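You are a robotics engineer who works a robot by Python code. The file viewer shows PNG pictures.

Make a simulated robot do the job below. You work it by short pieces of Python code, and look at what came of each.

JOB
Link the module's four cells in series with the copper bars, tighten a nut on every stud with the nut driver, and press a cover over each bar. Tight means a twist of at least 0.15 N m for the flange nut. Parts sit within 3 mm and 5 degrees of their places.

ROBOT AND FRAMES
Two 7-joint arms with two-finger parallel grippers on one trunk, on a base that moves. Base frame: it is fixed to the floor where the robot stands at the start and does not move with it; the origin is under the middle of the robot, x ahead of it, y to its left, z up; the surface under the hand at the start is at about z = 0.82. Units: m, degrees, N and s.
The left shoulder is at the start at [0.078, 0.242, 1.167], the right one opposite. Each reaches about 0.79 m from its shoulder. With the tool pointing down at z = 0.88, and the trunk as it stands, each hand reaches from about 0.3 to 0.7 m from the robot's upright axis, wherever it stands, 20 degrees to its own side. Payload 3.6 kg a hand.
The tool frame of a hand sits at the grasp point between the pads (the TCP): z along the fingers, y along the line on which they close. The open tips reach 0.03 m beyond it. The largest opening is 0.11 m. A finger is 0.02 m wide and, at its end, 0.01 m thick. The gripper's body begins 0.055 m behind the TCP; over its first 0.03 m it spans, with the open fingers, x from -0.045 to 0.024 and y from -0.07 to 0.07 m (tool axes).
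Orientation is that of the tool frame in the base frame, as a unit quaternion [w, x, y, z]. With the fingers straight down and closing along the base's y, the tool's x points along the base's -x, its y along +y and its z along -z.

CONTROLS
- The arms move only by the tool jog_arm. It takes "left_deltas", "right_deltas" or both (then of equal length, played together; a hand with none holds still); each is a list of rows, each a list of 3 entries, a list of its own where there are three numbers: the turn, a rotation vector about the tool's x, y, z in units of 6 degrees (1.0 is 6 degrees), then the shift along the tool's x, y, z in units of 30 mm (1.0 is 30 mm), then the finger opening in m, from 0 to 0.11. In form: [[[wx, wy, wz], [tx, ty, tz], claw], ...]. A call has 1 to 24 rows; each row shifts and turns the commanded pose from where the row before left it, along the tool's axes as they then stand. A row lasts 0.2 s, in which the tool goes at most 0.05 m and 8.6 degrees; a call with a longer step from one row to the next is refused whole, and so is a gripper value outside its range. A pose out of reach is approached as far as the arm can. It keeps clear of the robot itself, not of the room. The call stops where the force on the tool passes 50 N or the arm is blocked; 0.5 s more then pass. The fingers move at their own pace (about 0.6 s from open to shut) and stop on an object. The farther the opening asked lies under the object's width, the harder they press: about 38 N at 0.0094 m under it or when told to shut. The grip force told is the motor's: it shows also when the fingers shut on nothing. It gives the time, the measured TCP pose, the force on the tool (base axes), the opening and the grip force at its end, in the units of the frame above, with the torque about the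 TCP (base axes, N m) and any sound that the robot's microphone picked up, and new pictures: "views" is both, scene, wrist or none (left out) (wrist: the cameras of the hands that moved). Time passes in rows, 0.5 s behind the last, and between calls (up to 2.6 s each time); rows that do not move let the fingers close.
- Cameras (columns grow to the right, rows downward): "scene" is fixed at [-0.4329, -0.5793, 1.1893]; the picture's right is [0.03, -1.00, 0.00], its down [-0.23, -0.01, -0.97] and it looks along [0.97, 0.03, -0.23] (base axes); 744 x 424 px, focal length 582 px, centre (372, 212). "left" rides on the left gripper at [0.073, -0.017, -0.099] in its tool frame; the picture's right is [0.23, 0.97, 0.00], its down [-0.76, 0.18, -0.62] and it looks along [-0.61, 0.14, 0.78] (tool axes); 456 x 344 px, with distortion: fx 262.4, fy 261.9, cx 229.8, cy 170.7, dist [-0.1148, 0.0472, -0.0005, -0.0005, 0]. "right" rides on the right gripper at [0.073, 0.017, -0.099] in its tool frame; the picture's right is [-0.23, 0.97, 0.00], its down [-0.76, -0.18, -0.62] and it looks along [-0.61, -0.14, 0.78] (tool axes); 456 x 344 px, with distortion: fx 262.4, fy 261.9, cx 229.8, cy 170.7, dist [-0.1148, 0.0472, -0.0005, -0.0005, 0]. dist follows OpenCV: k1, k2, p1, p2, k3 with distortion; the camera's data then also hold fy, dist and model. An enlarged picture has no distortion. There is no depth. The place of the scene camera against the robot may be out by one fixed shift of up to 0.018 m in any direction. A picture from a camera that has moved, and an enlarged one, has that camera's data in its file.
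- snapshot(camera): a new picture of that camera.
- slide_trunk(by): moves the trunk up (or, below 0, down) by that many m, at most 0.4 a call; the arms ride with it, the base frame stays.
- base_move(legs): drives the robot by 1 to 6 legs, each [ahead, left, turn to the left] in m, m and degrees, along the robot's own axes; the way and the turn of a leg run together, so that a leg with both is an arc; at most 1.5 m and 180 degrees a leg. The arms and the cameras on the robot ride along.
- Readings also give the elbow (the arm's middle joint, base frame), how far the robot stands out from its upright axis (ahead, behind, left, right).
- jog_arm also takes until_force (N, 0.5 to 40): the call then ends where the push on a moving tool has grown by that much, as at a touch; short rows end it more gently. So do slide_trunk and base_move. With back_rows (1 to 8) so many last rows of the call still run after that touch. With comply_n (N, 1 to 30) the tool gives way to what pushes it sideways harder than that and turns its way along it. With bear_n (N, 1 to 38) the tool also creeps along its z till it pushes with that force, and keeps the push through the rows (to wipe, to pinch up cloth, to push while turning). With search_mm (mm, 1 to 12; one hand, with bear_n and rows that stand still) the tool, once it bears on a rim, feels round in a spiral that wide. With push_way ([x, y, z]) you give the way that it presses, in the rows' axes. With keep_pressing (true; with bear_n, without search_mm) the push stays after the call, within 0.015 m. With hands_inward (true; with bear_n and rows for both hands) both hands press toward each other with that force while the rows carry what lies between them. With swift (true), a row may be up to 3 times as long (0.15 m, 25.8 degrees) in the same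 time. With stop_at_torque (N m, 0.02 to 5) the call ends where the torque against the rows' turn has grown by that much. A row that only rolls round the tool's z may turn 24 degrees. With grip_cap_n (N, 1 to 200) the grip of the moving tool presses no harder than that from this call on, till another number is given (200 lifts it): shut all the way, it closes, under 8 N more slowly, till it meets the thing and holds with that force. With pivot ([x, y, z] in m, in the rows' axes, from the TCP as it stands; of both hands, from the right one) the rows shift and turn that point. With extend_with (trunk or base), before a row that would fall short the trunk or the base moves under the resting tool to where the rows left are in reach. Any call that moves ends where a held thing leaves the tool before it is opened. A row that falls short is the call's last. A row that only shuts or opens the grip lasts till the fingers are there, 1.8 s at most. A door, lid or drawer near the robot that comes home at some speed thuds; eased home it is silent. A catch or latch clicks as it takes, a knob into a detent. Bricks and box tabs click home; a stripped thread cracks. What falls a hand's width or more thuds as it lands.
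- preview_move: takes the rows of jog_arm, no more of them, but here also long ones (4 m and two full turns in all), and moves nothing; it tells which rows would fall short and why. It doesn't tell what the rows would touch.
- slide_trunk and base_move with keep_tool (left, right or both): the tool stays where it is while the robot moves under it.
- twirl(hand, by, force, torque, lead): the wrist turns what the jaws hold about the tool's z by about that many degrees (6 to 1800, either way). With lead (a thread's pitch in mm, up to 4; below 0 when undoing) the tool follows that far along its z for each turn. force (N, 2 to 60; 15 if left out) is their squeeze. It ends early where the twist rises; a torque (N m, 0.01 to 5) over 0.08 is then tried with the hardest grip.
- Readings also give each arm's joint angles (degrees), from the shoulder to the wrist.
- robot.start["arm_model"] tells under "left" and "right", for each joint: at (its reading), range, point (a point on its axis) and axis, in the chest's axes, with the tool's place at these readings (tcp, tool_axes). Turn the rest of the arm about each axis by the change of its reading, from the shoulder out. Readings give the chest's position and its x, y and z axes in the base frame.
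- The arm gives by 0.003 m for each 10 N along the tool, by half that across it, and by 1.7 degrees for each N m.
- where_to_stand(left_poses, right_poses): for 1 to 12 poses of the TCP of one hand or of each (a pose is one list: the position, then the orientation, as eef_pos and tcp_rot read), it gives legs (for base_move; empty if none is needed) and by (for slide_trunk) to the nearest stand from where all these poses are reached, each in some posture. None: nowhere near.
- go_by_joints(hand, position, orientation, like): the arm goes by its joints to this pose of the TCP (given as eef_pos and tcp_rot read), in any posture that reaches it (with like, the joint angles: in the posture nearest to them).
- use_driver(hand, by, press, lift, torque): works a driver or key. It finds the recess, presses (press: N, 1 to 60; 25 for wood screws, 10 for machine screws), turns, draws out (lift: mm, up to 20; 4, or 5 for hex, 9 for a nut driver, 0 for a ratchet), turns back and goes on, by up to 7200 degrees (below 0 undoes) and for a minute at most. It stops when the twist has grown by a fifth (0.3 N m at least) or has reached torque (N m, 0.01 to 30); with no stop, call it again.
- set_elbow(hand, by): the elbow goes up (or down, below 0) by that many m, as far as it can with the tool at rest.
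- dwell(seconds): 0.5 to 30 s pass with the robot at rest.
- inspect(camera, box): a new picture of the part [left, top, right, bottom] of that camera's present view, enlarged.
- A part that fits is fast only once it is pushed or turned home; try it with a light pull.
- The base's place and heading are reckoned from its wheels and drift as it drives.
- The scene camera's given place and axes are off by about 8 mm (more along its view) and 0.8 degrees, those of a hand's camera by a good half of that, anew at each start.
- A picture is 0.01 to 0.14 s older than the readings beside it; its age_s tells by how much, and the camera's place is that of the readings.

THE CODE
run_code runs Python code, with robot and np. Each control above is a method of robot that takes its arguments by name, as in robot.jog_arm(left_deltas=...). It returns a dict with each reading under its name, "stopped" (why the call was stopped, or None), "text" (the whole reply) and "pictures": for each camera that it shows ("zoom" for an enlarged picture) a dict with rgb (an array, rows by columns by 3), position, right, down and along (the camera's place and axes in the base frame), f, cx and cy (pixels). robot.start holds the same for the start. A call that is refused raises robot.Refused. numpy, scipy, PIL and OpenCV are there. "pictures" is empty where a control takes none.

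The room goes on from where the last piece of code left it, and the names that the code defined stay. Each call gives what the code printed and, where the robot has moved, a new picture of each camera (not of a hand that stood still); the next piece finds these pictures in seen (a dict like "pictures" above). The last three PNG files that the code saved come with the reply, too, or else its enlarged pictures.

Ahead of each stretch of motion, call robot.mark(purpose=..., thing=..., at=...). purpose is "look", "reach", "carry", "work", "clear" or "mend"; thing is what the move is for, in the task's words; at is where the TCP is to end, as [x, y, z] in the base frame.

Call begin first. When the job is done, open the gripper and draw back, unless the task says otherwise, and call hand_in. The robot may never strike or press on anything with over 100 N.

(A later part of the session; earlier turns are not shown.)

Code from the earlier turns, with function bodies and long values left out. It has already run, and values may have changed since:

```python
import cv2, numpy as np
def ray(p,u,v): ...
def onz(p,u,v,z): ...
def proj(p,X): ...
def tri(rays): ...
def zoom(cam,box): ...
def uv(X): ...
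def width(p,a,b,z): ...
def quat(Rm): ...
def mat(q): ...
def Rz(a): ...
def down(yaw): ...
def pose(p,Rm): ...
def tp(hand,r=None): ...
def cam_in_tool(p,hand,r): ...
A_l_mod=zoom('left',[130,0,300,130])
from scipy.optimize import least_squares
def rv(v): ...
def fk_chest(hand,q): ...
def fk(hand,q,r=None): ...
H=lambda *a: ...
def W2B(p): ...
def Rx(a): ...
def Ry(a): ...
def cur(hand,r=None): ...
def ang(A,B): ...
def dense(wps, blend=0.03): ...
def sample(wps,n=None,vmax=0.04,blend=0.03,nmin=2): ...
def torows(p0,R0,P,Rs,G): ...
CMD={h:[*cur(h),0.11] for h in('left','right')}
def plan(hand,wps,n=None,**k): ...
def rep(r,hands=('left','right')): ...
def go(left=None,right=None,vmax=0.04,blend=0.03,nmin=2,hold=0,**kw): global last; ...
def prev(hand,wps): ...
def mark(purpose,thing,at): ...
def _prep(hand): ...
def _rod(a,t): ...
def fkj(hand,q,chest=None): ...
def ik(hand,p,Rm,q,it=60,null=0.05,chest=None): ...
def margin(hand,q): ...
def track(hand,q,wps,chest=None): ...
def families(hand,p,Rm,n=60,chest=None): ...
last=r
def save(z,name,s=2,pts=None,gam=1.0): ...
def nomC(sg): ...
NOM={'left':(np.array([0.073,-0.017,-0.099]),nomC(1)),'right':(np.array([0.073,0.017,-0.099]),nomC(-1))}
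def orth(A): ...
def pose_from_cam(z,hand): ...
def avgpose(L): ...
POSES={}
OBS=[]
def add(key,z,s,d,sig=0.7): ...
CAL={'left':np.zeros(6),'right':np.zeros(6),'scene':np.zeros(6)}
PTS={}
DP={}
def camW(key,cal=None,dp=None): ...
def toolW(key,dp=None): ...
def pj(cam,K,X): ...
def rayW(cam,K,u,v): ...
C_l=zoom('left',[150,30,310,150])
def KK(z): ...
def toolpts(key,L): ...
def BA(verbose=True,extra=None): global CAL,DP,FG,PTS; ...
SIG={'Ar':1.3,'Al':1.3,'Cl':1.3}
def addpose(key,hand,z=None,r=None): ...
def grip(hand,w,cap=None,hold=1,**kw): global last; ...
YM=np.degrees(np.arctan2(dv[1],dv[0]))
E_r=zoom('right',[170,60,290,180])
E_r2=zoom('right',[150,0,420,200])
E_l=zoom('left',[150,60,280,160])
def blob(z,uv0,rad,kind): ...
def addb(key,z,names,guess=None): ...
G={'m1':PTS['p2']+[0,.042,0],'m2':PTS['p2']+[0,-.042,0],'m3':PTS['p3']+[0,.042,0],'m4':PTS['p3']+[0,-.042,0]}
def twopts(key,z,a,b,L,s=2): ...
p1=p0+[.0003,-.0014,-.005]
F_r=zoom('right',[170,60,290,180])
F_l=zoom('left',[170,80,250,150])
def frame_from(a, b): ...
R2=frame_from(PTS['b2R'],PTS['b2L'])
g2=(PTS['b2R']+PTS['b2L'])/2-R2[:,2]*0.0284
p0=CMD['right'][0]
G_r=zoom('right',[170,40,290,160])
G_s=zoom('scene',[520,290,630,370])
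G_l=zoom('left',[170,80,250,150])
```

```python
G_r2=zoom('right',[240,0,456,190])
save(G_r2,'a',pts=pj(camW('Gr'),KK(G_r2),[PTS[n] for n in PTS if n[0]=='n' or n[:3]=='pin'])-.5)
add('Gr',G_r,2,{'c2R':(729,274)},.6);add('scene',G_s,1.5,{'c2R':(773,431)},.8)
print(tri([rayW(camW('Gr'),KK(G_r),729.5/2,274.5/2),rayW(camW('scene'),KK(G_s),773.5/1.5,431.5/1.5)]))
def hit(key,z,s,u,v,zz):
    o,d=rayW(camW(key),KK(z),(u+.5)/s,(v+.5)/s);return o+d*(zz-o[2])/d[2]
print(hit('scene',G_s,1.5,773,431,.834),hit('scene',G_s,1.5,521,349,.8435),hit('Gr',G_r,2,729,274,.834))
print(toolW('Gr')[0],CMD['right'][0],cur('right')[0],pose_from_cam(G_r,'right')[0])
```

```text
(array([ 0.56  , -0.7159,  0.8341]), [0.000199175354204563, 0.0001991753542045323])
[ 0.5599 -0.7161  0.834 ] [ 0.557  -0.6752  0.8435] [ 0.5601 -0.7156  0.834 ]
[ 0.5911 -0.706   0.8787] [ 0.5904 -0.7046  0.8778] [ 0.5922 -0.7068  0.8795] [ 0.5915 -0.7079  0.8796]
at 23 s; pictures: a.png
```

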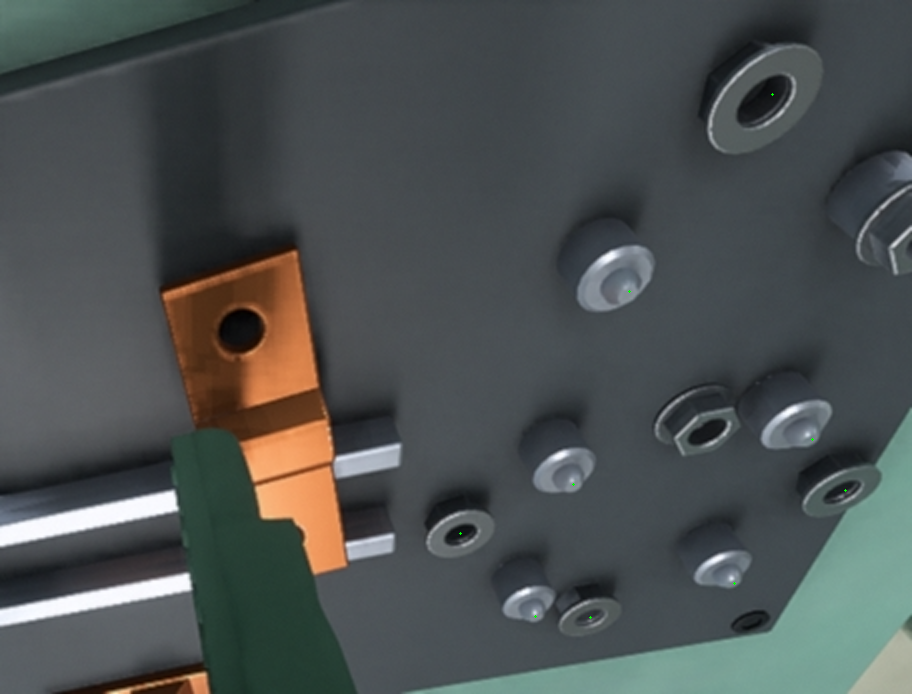

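```python
add('Gr',G_r2,2,{'nC':(460,534),'nB':(589,617),'nA':(838,491),'nD':(764,97),'pin3':(626,293),'pin2':(572,483),'pin1':(534,614),'pin4':(732,580),'pin5':(809,437)},.6)
SIG['Gr']=2
BA(verbose=False)
print(toolW('Gr')[0],PTS['c2R'],PTS['nD'])
def sync(hand,key): p,Rm=toolW(key);CMD[hand][0]=p.copy();CMD[hand][1]=Rm.copy()
sync('right','Gr')
hR=PTS['c2R'];hL=hit('scene',G_s,1.5,521,349,hR[2]+.0095);print(hL,np.linalg.norm(hL-hR))
R2=frame_from(hR,hL);g2=(hR+hL)/2-R2[:,2]*0.0284
mark('reach','second copper bar',g2)
r=go(right=[(g2-R2[:,2]*.016+[.01,0,0],R2),(g2-R2[:,2]*.014,R2),(g2-R2[:,2]*.006,R2)],vmax=.015,blend=0.004)
H_r=zoom('right',[170,50,290,170]);H_s=zoom('scene',[520,290,630,370]);save(H_r,'a');save(H_s,'b',s=1.5)
```

```text
[ 0.5914 -0.7066  0.8791] [ 0.5601 -0.7159  0.8339] [ 0.488  -0.7325  0.8335]
[ 0.5571 -0.6751  0.8434] 0.0420403087760844
t 24.3 stopped: None
right p [ 0.56   -0.7033  0.874 ] err mm [ 0.8 -0.1  1.8] rot [ 0.   -0.19 -0.12] F [0.1 0.  0.3] M [-0.01 -0.01 -0.04] w 0.0324 gf 0.2 q [82.7, 70.1, -88.8, 101.3, -110.7, 84.2, 89.6]
  | right joints allow a turn about the tool's z of: [80.0, -260.0]
at 24 s; pictures: scene, right, a.png, b.png
```

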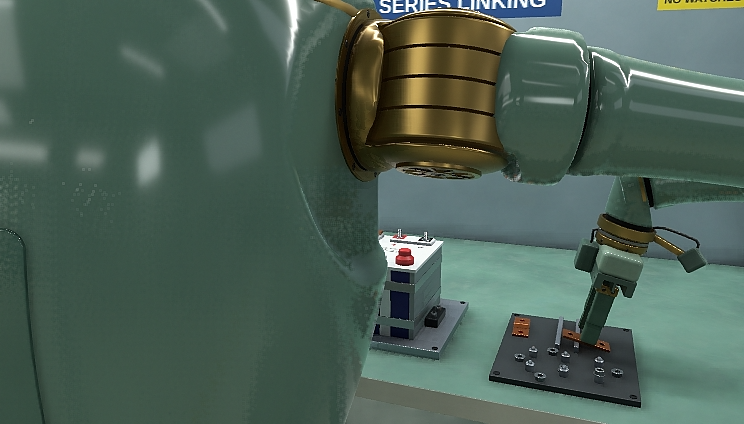

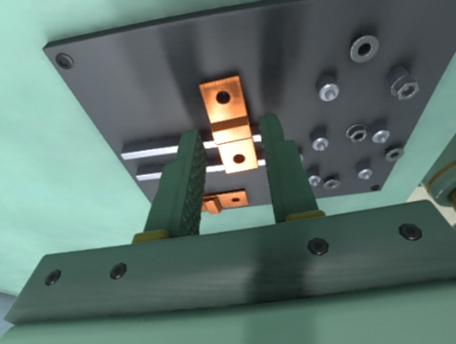

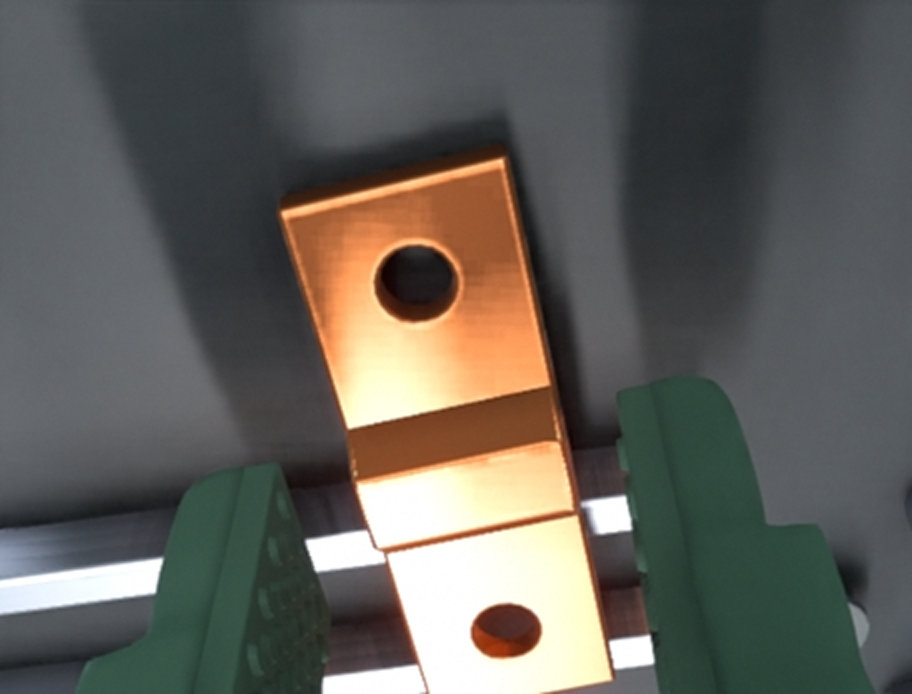

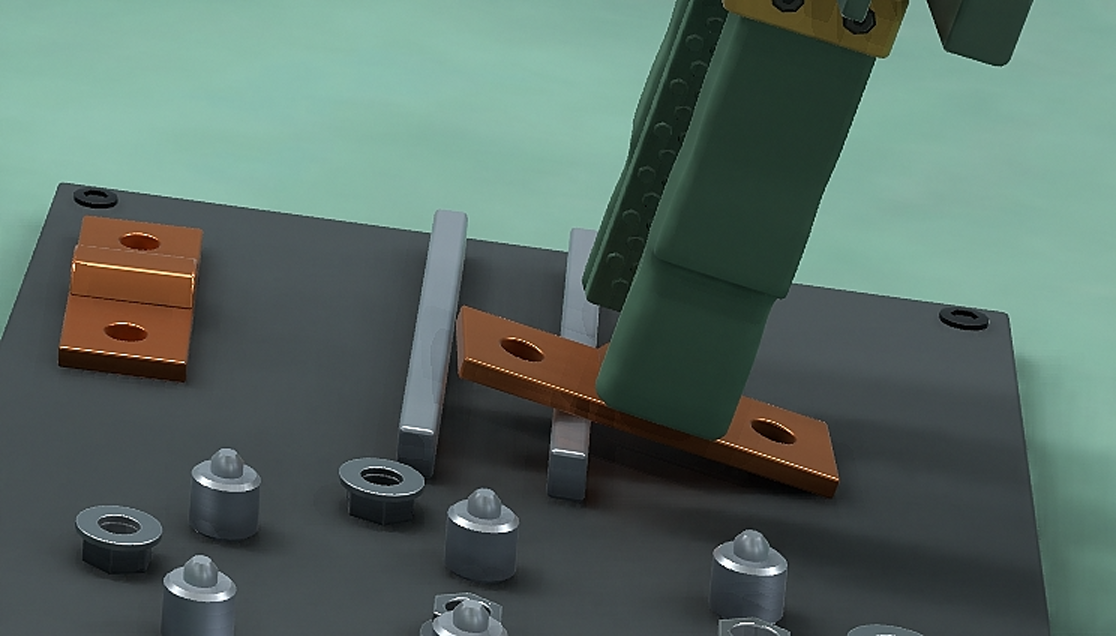

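```python
def camT(h): return NOM[h][0]+CAL[h][:3],rv(CAL[h][3:])@NOM[h][1]
def barT(h,z,a,b,s=2,L=.042):
    cam=camT(h);o,d1=rayW(cam,KK(z),(a[0]+.5)/s,(a[1]+.5)/s);o,d2=rayW(cam,KK(z),(b[0]+.5)/s,(b[1]+.5)/s)
    d1=d1/d1[2];d2=d2/d2[2];k=L/np.linalg.norm(d1-d2);return o+k*d1,o+k*d2
print('bar1 in hand',barT('right',E_r,(420,281),(510,631)))
a,b=barT('right',H_r,(417,282),(506,630));print(a,b)
c=(a+b)/2;p0,R0_=CMD['right'][:2]
g=p0+R0_@np.array([c[0],c[1],c[2]-.0280])
r=go(right=[(g,None,.028)],vmax=.004,until_force=5)
if not r['stopped']:
    r=grip('right',0.0,cap=20)
    H2_r=zoom('right',[170,60,290,180]);save(H2_r,'c')
    if 0.019<r['right_grip_width']<0.024:
        t=(PTS['sB3']+PTS['sB4'])/2;p0=CMD['right'][0]
        mark('carry','second copper bar',[t[0],t[1],.972])
        r=go(right=[(p0+[0,-.004,.06],None),([p0[0]+.01,-.63,1.015],down(YM)),([t[0],t[1]-.03,1.02],down(YM)),([t[0],t[1],.990],down(YM))],hold=1)
        I_r=zoom('right',[170,60,290,180]);I_r2=zoom('right',[150,0,440,220]);I_l=zoom('left',[150,50,280,150]);addpose('Ir','right',I_r)
        save(I_r,'a');save(I_r2,'b',pts=pj(camW('Ir'),KK(I_r2),list(PTS.values()))-.5);save(I_l,'c',pts=pj(camW('El'),KK(I_l),list(PTS.values()))-.5)
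```

```text
bar1 in hand (array([0.0202, 0.0002, 0.0278]), array([-0.0218, -0.0001,  0.0278]))
[0.0227 0.0003 0.0352] [-0.0193  0.0002  0.0352]
t 25.6 stopped: None
right p [ 0.5591 -0.7027  0.8658] err mm [0.1 0.6 1. ] rot [ 0.   -0.19 -0.12] F [0.  0.  0.3] M [0.01 0.03 0.03] w 0.0333 gf 0.0 q [81.8, 70.0, -89.0, 100.9, -110.6, 83.2, 89.6]
  | right joints allow a turn about the tool's z of: [80.0, -260.0]
t 26.4 stopped: None
right p [ 0.5604 -0.7031  0.8657] err mm [1.4 0.2 0.9] rot [-0.    0.19  0.18] F [-0.8  0.2  0. ] M [-0.01  0.01  0.  ] w 0.0216 gf 18.2 q [81.8, 69.8, -89.0, 100.6, -110.6, 83.3, 89.4]
  | right joints allow a turn about the tool's z of: [80.0, -260.0]
t 29.2 stopped: None
right p [ 0.6117 -0.4353  0.9898] err mm [-2.  -1.  -0.2] rot [ 0.09 -0.07  0.27] F [ 0.2 -1.  -0.8] M [-0.02 -0.04 -0.01] w 0.0216 gf 18.6 q [100.3, 25.3, -88.4, 94.0, -125.8, 111.9, 121.9]
  | right joints allow a turn about the tool's z of: [70.0, -300.0]
at 29 s; pictures: scene, right, a.png, b.png, c.png
```

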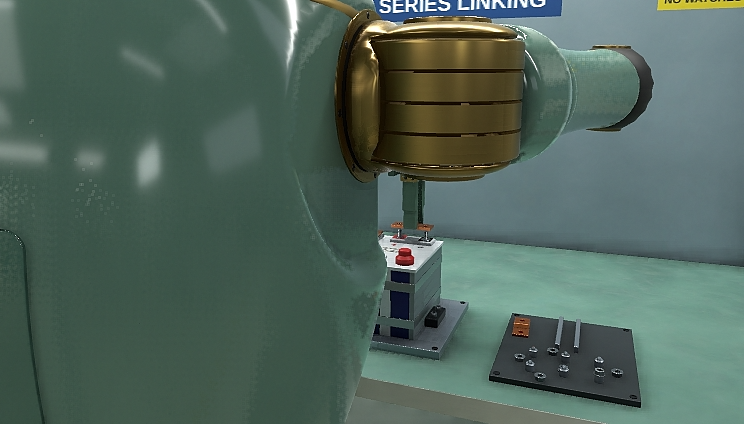

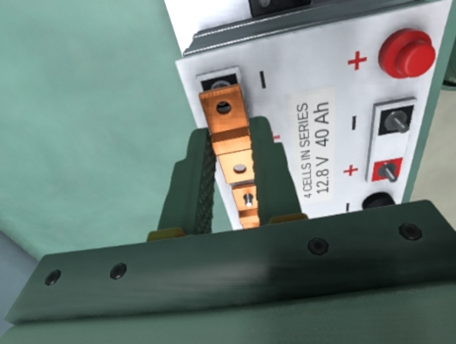

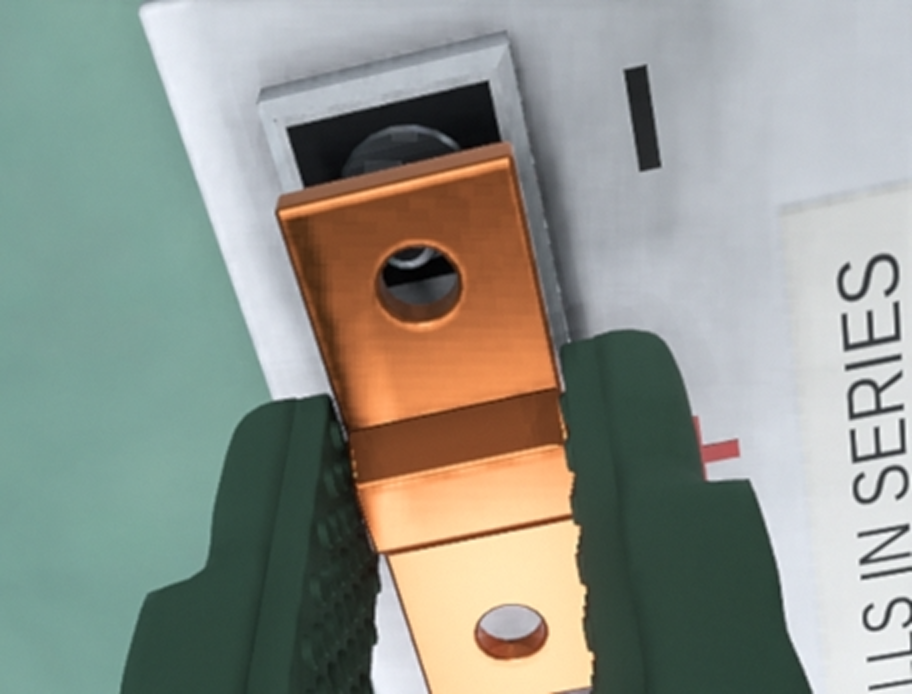

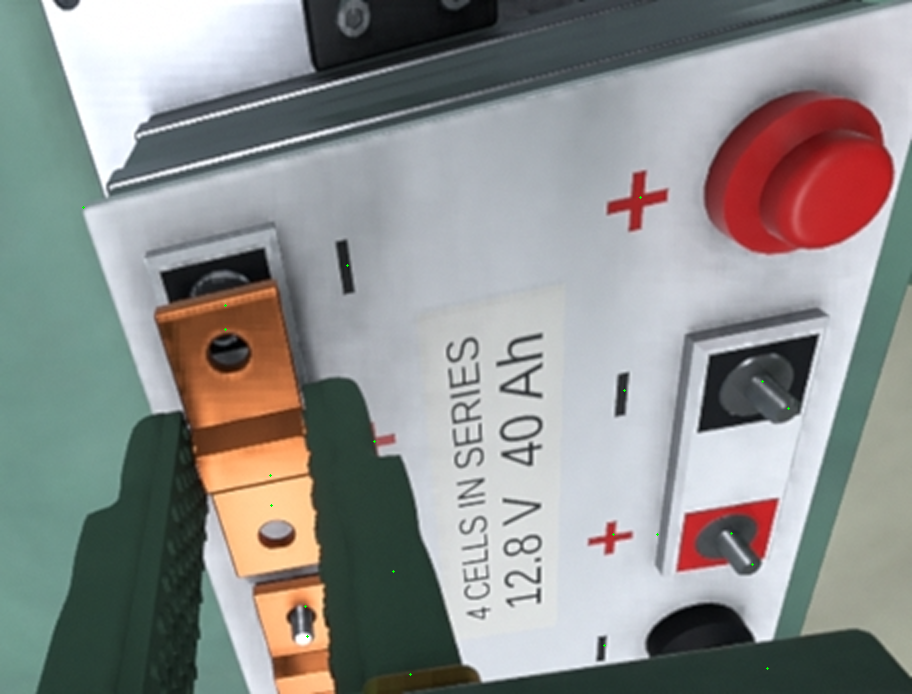

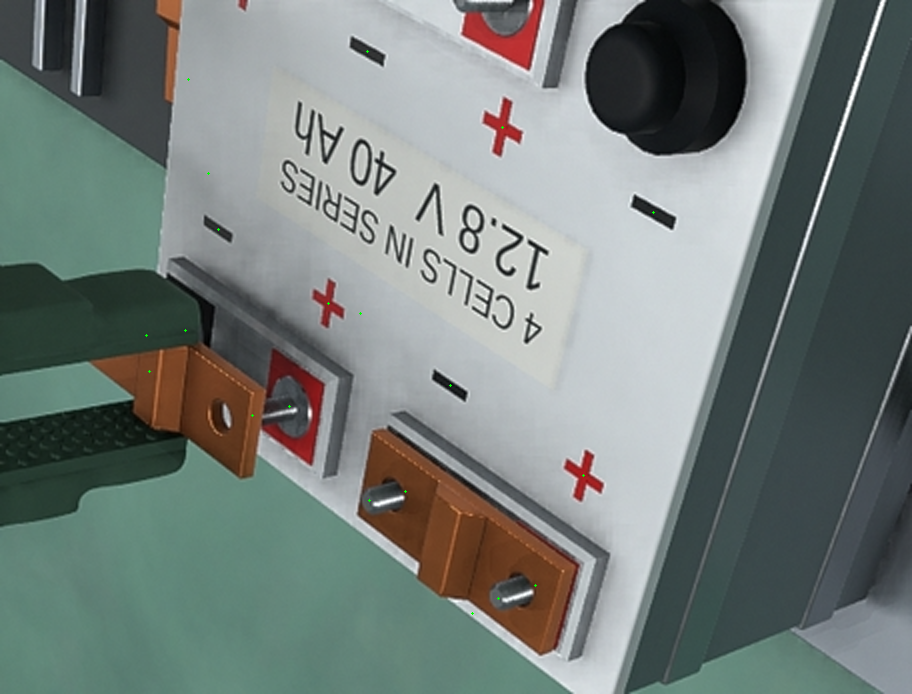

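```python
def resect(key,sp=.001,sr=.003):
    ob=[o for o in OBS if o[0]==key and isinstance(o[2],str) and o[2] in PTS]
    def f(d):
        cam=camW(key,CAL,{key:d});return np.concatenate([(pj(cam,o[1],PTS[o[2]])[0]-o[3:5])/o[5] for o in ob]+[d/np.r_[[sp]*3,[sr]*3]])
    s=least_squares(f,np.zeros(6),x_scale=1e-3,loss='soft_l1',f_scale=2);DP[key]=s.x
    e=f(s.x)[:-6];print(key,'resect',toolW(key)[0],(s.x[:3]*1000).round(1),np.degrees(s.x[3:]).round(2),'rms',np.sqrt(np.mean(e**2)).round(2),'n',len(ob))
addb('Ir',I_r2,['p1','p2','m1','m2','m4']);addb('Ir',I_r,['m4'])
add('Ir',I_r2,2,{'sF-':(786,411),'sF+':(750,566),'sB2':(303,638),'tBR':(84,209)},.7)
SIG['Ir']=2;resect('Ir')
a,b=barT('right',I_r,(419,283),(511,631));print(a,b)
def barfix(key,a,b,sa,sb):
    p,Rm=toolW(key);A=p+Rm@a;B=p+Rm@b
    d=(PTS[sa]+PTS[sb])/2-(A+B)/2
    dy=YM-np.degrees(np.arctan2((B-A)[1],(B-A)[0]))
    print('holes',A,B,'shift mm',(d*1000).round(1),'yaw',round(dy,2));return d,dy
d,dy=barfix('Ir',a,b,'sB4','sB3')
sync('right','Ir')
if np.linalg.norm(d[:2])<.004 and abs(dy)<2:
    p1=CMD['right'][0]+[d[0],d[1],-.005]
    r=go(right=[(p1,Rz(dy)@CMD['right'][1]),([p1[0],p1[1],.9700],None)],vmax=0.004,blend=0.001,until_force=4)
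    F_r=zoom('right',[170,60,290,180]);F_s=zoom('scene',[375,205,455,255]);save(F_r,'a');save(F_s,'b',s=1)
```

```text
Ir [('p1', [-1.5, 2.0]), ('p2', [-1.5, 1.7]), ('m1', [1.0, 14.4]), ('m2', [-1.4, 1.8]), ('m4', [-1.1, 0.8])]
Ir [('m4', [-2.3, 1.3])]
Ir resect [ 0.6122 -0.4347  0.9899] [-0.7  0.4  0.1] [-0.72 -0.15  0.16] rms 7.69 n 10
[ 0.0198 -0.      0.0283] [-0.0222 -0.      0.0283]
holes [ 0.6121 -0.4548  0.9619] [ 0.6125 -0.4128  0.9614] shift mm [ 1.3 -0.5 -9.8] yaw -0.23
t 31.1 stopped: stopped in row 7 (right hand): the force on the tool changed by as much as was asked; the commanded pose now lies on the row's line, as far along as the tool got
right p [ 0.6141 -0.4339  0.976 ] err mm [0.5 1.3 6. ] rot [ 0.66  0.21 -0.19] F [-0.3 -1.7 -1.2] M [-0.05  0.05  0.02] w 0.0216 gf 18.3 q [98.8, 24.9, -88.9, 93.3, -126.5, 110.8, 122.6]
  | right joints allow a turn about the tool's z of: [70.0, -300.0]
  | stopped in row 7 (right hand): the force on the tool changed by as much as was asked; the commanded pose now lies on the row's line, as far along as the tool got
at 31 s; pictures: scene, right, a.png, b.png
```

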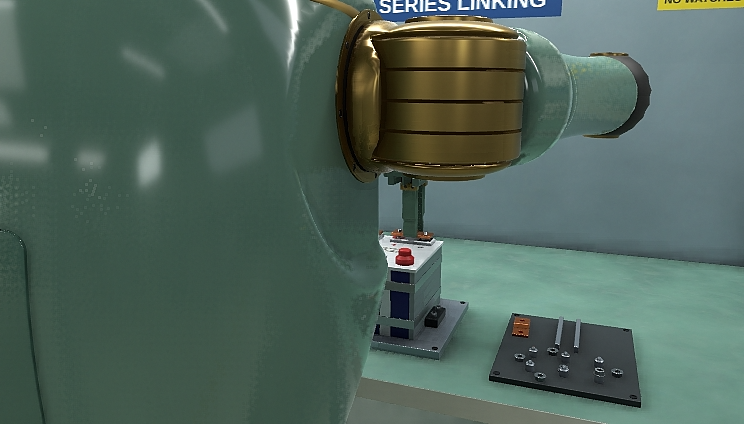

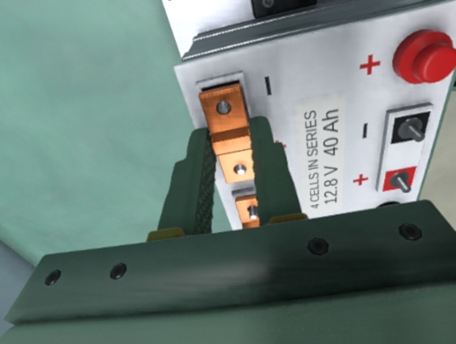

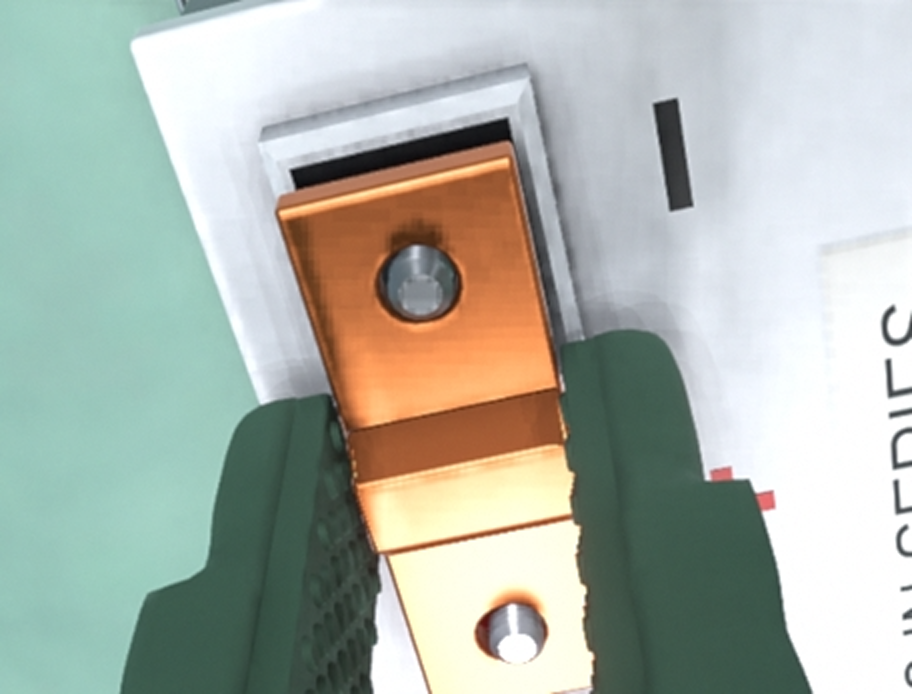

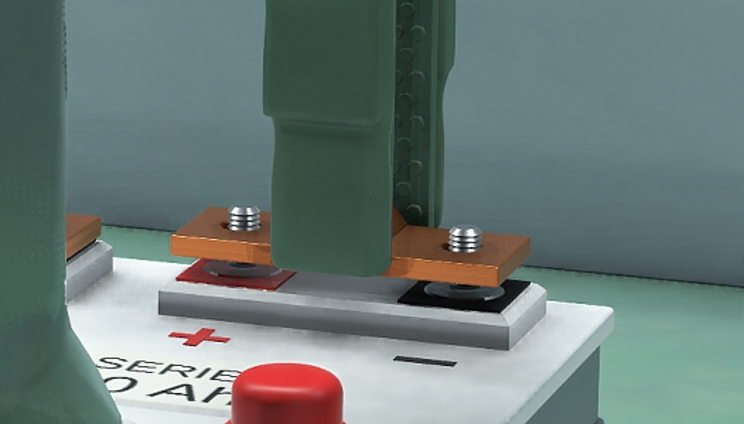

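```python
OBS[:]=[o for o in OBS if not(o[0]=='Ir' and o[2]=='m1')]
resect('Ir');barfix('Ir',a,b,'sB4','sB3')
p1=CMD['right'][0]+[-.0002,-.0005,-.0005]
r=go(right=[(p1,None),([p1[0],p1[1],.9700],None)],vmax=0.002,blend=0.0005,until_force=5)
F_r=zoom('right',[170,60,290,180]);F_s=zoom('scene',[375,205,455,255]);save(F_r,'a');save(F_s,'b',s=1)
```

```text
Ir resect [ 0.6122 -0.435   0.9897] [-0.7  0.1 -0. ] [-0.21 -0.1   0.22] rms 0.81 n 9
holes [ 0.6122 -0.455   0.9615] [ 0.6124 -0.413   0.9614] shift mm [ 1.4 -0.4 -9.6] yaw -0.3
t 32.5 stopped: None
right p [ 0.6143 -0.435   0.9733] err mm [ 0.5 -0.6  3.3] rot [ 0.09 -0.07  0.  ] F [1.5 0.2 3.4] M [-0.03  0.02 -0.03] w 0.0216 gf 18.5 q [98.3, 25.1, -88.9, 93.5, -126.7, 110.2, 122.8]
  | right joints allow a turn about the tool's z of: [70.0, -300.0]
at 33 s; pictures: scene, right, a.png, b.png
```

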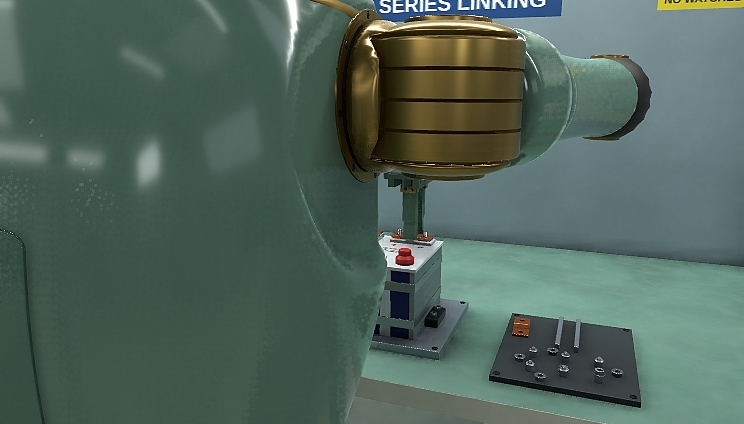

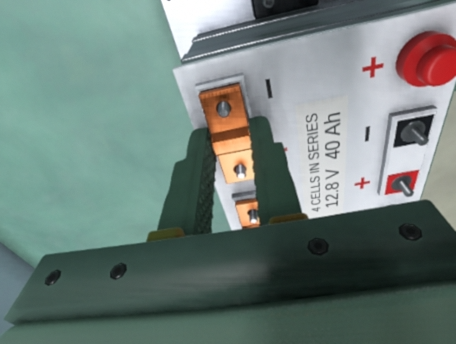

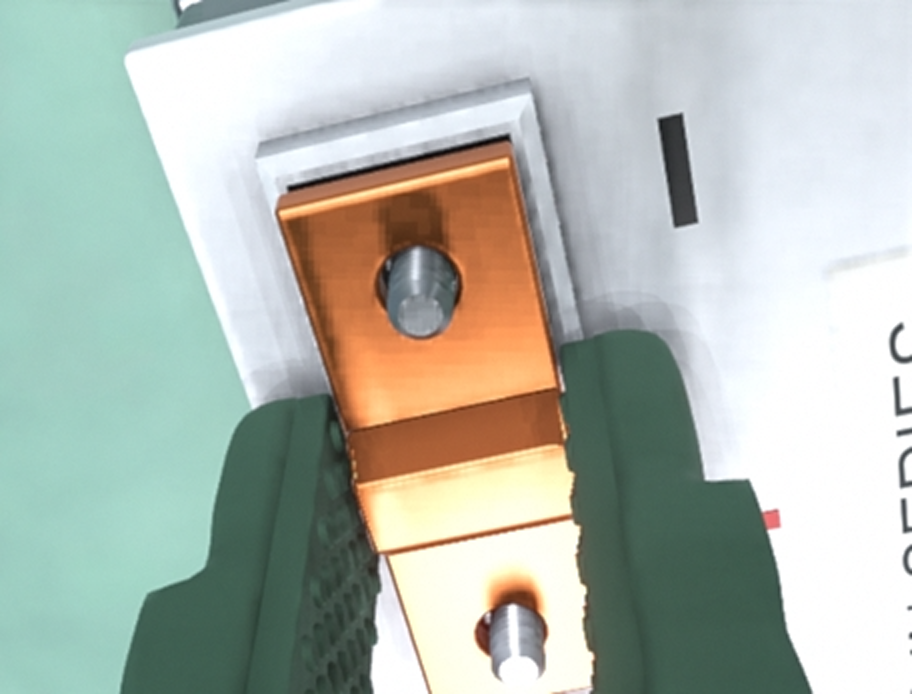

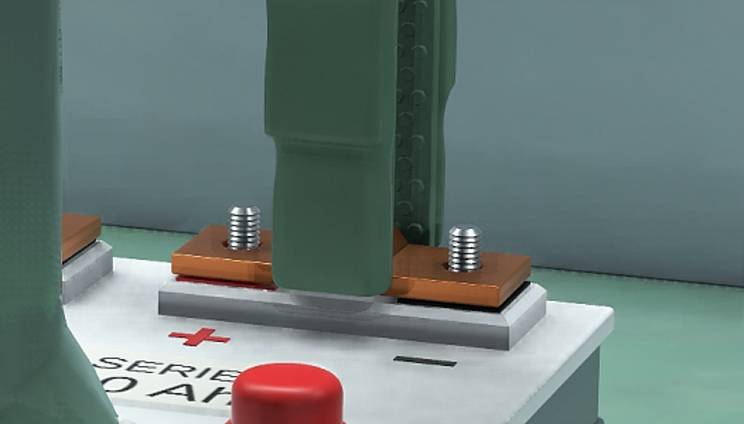

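```python
mark('clear','second copper bar',CMD['right'][0]+[0,0,.04])
r=grip('right',0.032)
CMD['right'][0]=(CMD['right'][0]+cur('right')[0])/2
hf,hb=PTS['b3f'].copy(),PTS['b3b'].copy();hb[2]=hf[2]
R3=frame_from(hf,hb);g3=(hf+hb)/2-R3[:,2]*0.0284
p0=CMD['right'][0]
mark('reach','third copper bar',g3)
r=go(right=[(p0+[0,0,.045],None),([.592,-.60,1.01],Rz(15)@R3),(g3+[0,0,.06],R3),(g3+[0,0,.013],R3)],blend=0.025,hold=1)
J_r=zoom('right',[170,40,290,160]);J_s=zoom('scene',[375,205,455,255]);addpose('Jr','right',J_r)
save(J_r,'a',pts=pj(camW('Jr'),KK(J_r),list(PTS.values()))-.5);save(J_s,'b',s=1)
```

```text
t 33.6 stopped: None
right p [ 0.6147 -0.4352  0.9733] err mm [ 0.8 -0.8  3.3] rot [ 0.09 -0.07  0.  ] F [ 0.2 -1.   0.1] M [0.03 0.02 0.01] w 0.0324 gf 0.1 q [98.4, 25.1, -88.9, 93.3, -126.6, 110.3, 122.6]
  | right joints allow a turn about the tool's z of: [70.0, -300.0]
t 37.2 stopped: None
right p [ 0.5887 -0.609   0.8926] err mm [-0.1 -1.4 19.8] rot [0.09 0.13 0.78] F [ 0.5  0.5 -0.5] M [ 0.01  0.01 -0.01] w 0.0324 gf 0.1 q [58.6, 45.7, -49.8, 104.4, -162.3, 130.7, 173.6]
  | right hand out of reach, approached as far as the arm can: row 16 (row 16: joint 5, 7 at its end (1 is at the shoulder); short by 0.009 m and 1.0 degrees)
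  | right joints allow a turn about the tool's z of: [0.0, -360.0]
at 37 s; pictures: scene, right, a.png, b.png
```

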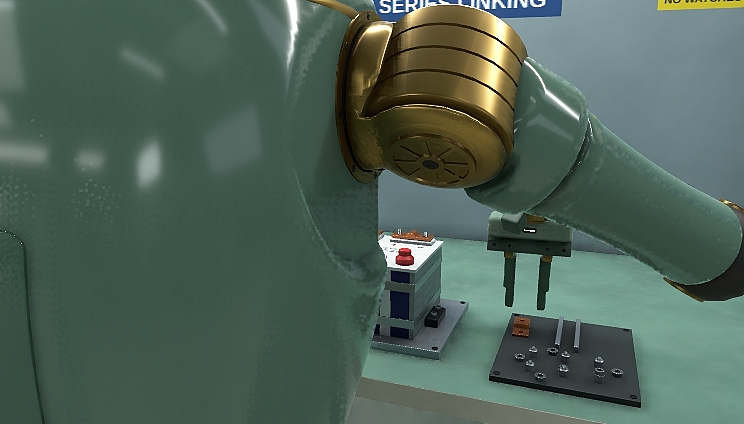

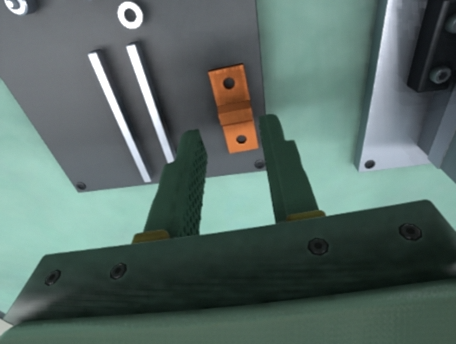

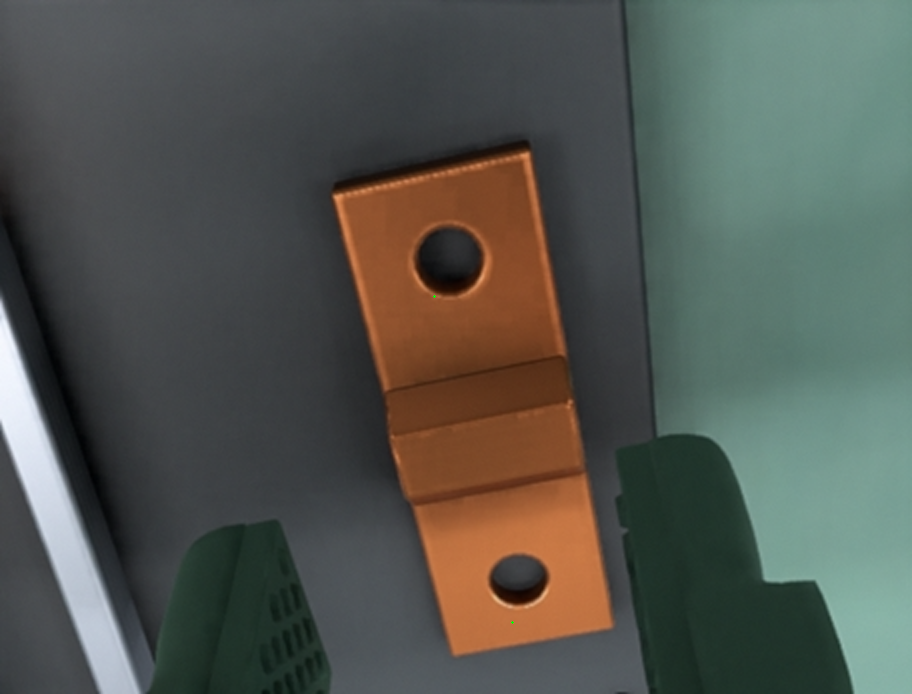

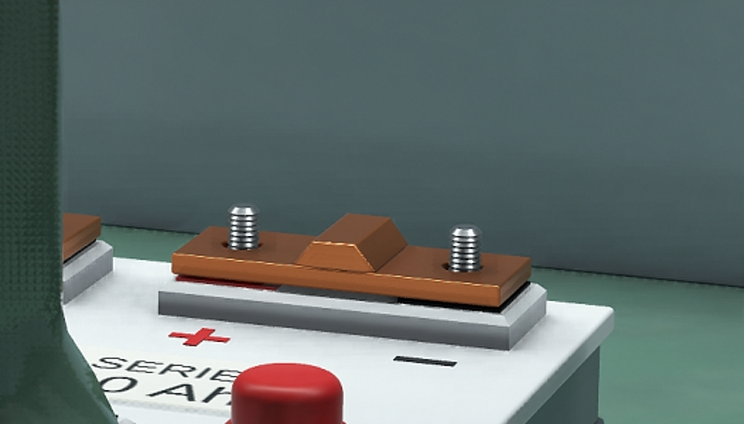

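```python
a,b=barT('right',J_r,(450,259),(519,579));print(a,b)
CMD['right']=[*cur('right'),.032];addpose('Jr','right',J_r);SIG['Jr']=2
add('Jr',J_r,2,{'b3f':(450,259),'b3b':(519,579)},.6);resect('Jr');sync('right','Jr')
_go=go
def go(left=None,right=None,check=True,**kw):
    W={h:w for h,w in(('left',left),('right',right)) if w is not None}
    if check:
        pv={}
        n=min(24,max(len(plan(h,w,vmax=kw.get('vmax',.04),blend=kw.get('blend',.03))[0]) for h,w in W.items()))
        for h,w in W.items(): pv[h+'_deltas']=plan(h,w,n=n,blend=kw.get('blend',.03))[0]
        t=robot.preview_move(**pv)['text']
        if 'every row is in reach' not in t: raise RuntimeError(t)
    r=_go(left=left,right=right,**kw)
    if 'out of reach' in r['text']:
        for h in W: CMD[h]=[*cur(h),CMD[h][2]]
        raise RuntimeError('fell short')
    return r
R3=frame_from(hb,hf);p0,R0_=CMD['right'][:2]
path=[(p0+[0,0,.003],Rz(60)@R0_),(p0+[0,0,-.003],Rz(120)@R0_),(g3+[0,0,.013],R3)]
t=(PTS['sF+']+PTS['sF-'])/2
prev('right',path+[(g3,R3),(g3+[0,0,.15],R3),([t[0],t[1],1.0],down(YM))])
```

```text
[0.0208 0.0031 0.0604] [-0.0212  0.0023  0.0604]
Jr resect [ 0.5887 -0.6104  0.8921] [ 0.3 -0.9 -0.4] [-0.03  0.02  0.09] rms 0.49 n 2
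every row is in reach
at 37 s; pictures: scene
```

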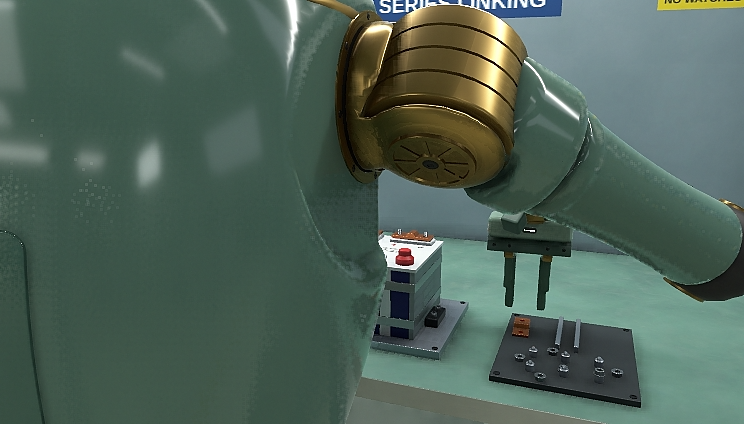

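```python
mark('mend','third copper bar',g3+[0,0,.013])
steps=[8,16,22,22,22,22,22,22,16,8]
rows=[[[0,0,-s/6],[0,0,0],.032] for s in steps]
p0,R0_=CMD['right'][:2]
CMD['right'][1]=R0_@Rz(-180)
rw,end=plan('right',[(g3+[0,0,.011],R3)],vmax=.012)
print(robot.preview_move(right_deltas=rows+rw)['text'])
r=robot.jog_arm(right_deltas=rows+rw);last=r;CMD['right']=end;rep(r,['right'])
J_r=zoom('right',[170,40,290,160]);addpose('J2r','right',J_r)
save(J_r,'a',pts=pj(camW('J2r'),KK(J_r),list(PTS.values()))-.5)
```

```text
every row is in reach
t 39.9 stopped: None
right p [ 0.5911 -0.6073  0.8733] err mm [2.3 0.4 2.5] rot [ 0.18  0.27 -0.03] F [-0.5 -0.5  0. ] M [0.01 0.01 0.03] w 0.0324 gf 0.0 q [82.0, 51.7, -85.3, 102.7, -133.4, 100.6, 16.5]
  | right joints allow a turn about the tool's z of: [170.0, -200.0]
at 40 s; pictures: scene, right, a.png
```

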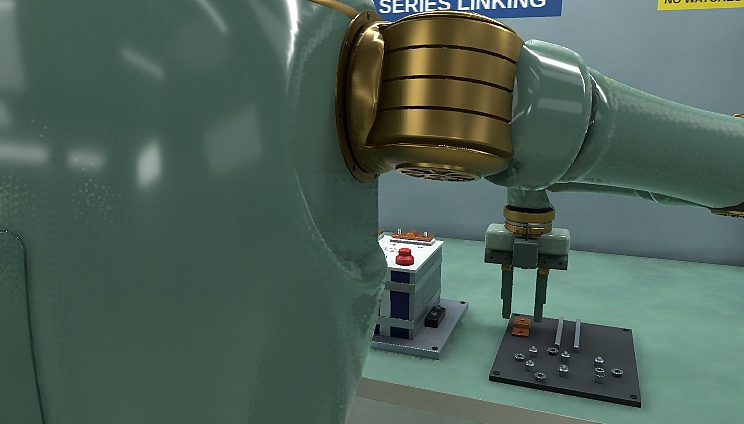

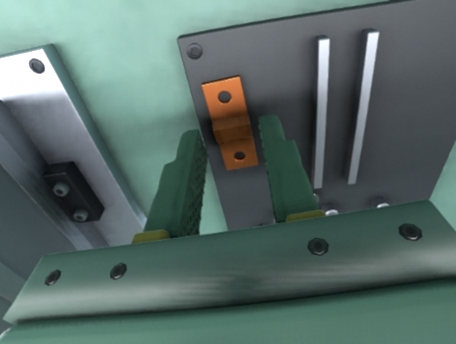

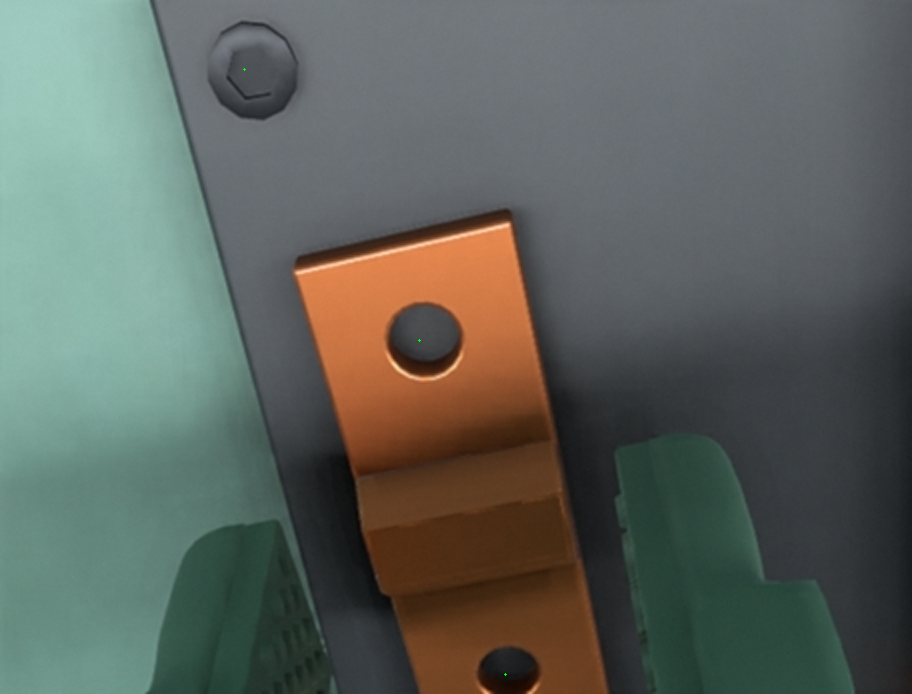

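```python
add('J2r',J_r,2,{'b3b':(424,340),'b3f':(508,672),'sBL':(253,70)},.6);SIG['J2r']=2;resect('J2r');sync('right','J2r')
print(barT('right',J_r,(424,340),(508,672)))
mark('reach','third copper bar',g3)
r=go(right=[(g3,R3,.028)],vmax=.005,until_force=5)
if not r['stopped']:
    r=grip('right',0.0,cap=20)
    if 0.019<r['right_grip_width']<0.024:
        t=(PTS['sF+']+PTS['sF-'])/2;p0=CMD['right'][0]
        mark('carry','third copper bar',[t[0],t[1],.972])
        r=go(right=[(p0+[0,0,.07],None),([.57,-.575,1.025],down(150)),([t[0],t[1]-.02,1.03],down(YM)),([t[0],t[1],.990],down(YM))],hold=1)
        I_r=zoom('right',[170,60,290,180]);I_r2=zoom('right',[10,0,300,220]);I_l=zoom('left',[150,10,280,110]);addpose('Kr','right',I_r)
        save(I_r,'a');save(I_r2,'b',pts=pj(camW('Kr'),KK(I_r2),list(PTS.values()))-.5);save(I_l,'c',pts=pj(camW('El'),KK(I_l),list(PTS.values()))-.5)
```

```text
J2r resect [ 0.59   -0.6074  0.8731] [0.5 0.4 0.9] [ 0.02 -0.02  0.13] rms 0.33 n 3
(array([0.0199, 0.0002, 0.0419]), array([-0.0221,  0.0001,  0.0419]))
t 41.5 stopped: None
right p [ 0.5884 -0.6071  0.8605] err mm [-0.5  0.6  0.7] rot [ 0.    0.   -0.15] F [-0.7 -0.1 -0.6] M [-0.02 -0.02 -0.03] w 0.028 gf 0.0 q [80.3, 51.5, -85.5, 102.5, -134.2, 98.9, 17.6]
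  | right joints allow a turn about the tool's z of: [170.0, -200.0]
t 42.4 stopped: None
right p [ 0.5886 -0.6071  0.861 ] err mm [-0.2  0.6  1.2] rot [ 0.18 -0.32 -0.26] F [1.  0.5 2.1] M [-0.01  0.08  0.02] w 0.0216 gf 18.8 q [80.2, 51.7, -85.3, 102.7, -134.3, 98.6, 17.8]
  | right joints allow a turn about the tool's z of: [170.0, -200.0]
t 46.4 stopped: None
right p [ 0.5082 -0.3905  0.9898] err mm [-0.1  1.1 -0.2] rot [ 0.28 -0.2  -0.39] F [-0.3 -0.6 -0.3] M [-0.02 -0.05  0.02] w 0.0214 gf 18.2 q [87.7, 21.2, -74.7, 113.9, -143.8, 131.1, 133.2]
  | right joints allow a turn about the tool's z of: [50.0, -320.0]
at 46 s; pictures: scene, right, a.png, b.png, c.png
```

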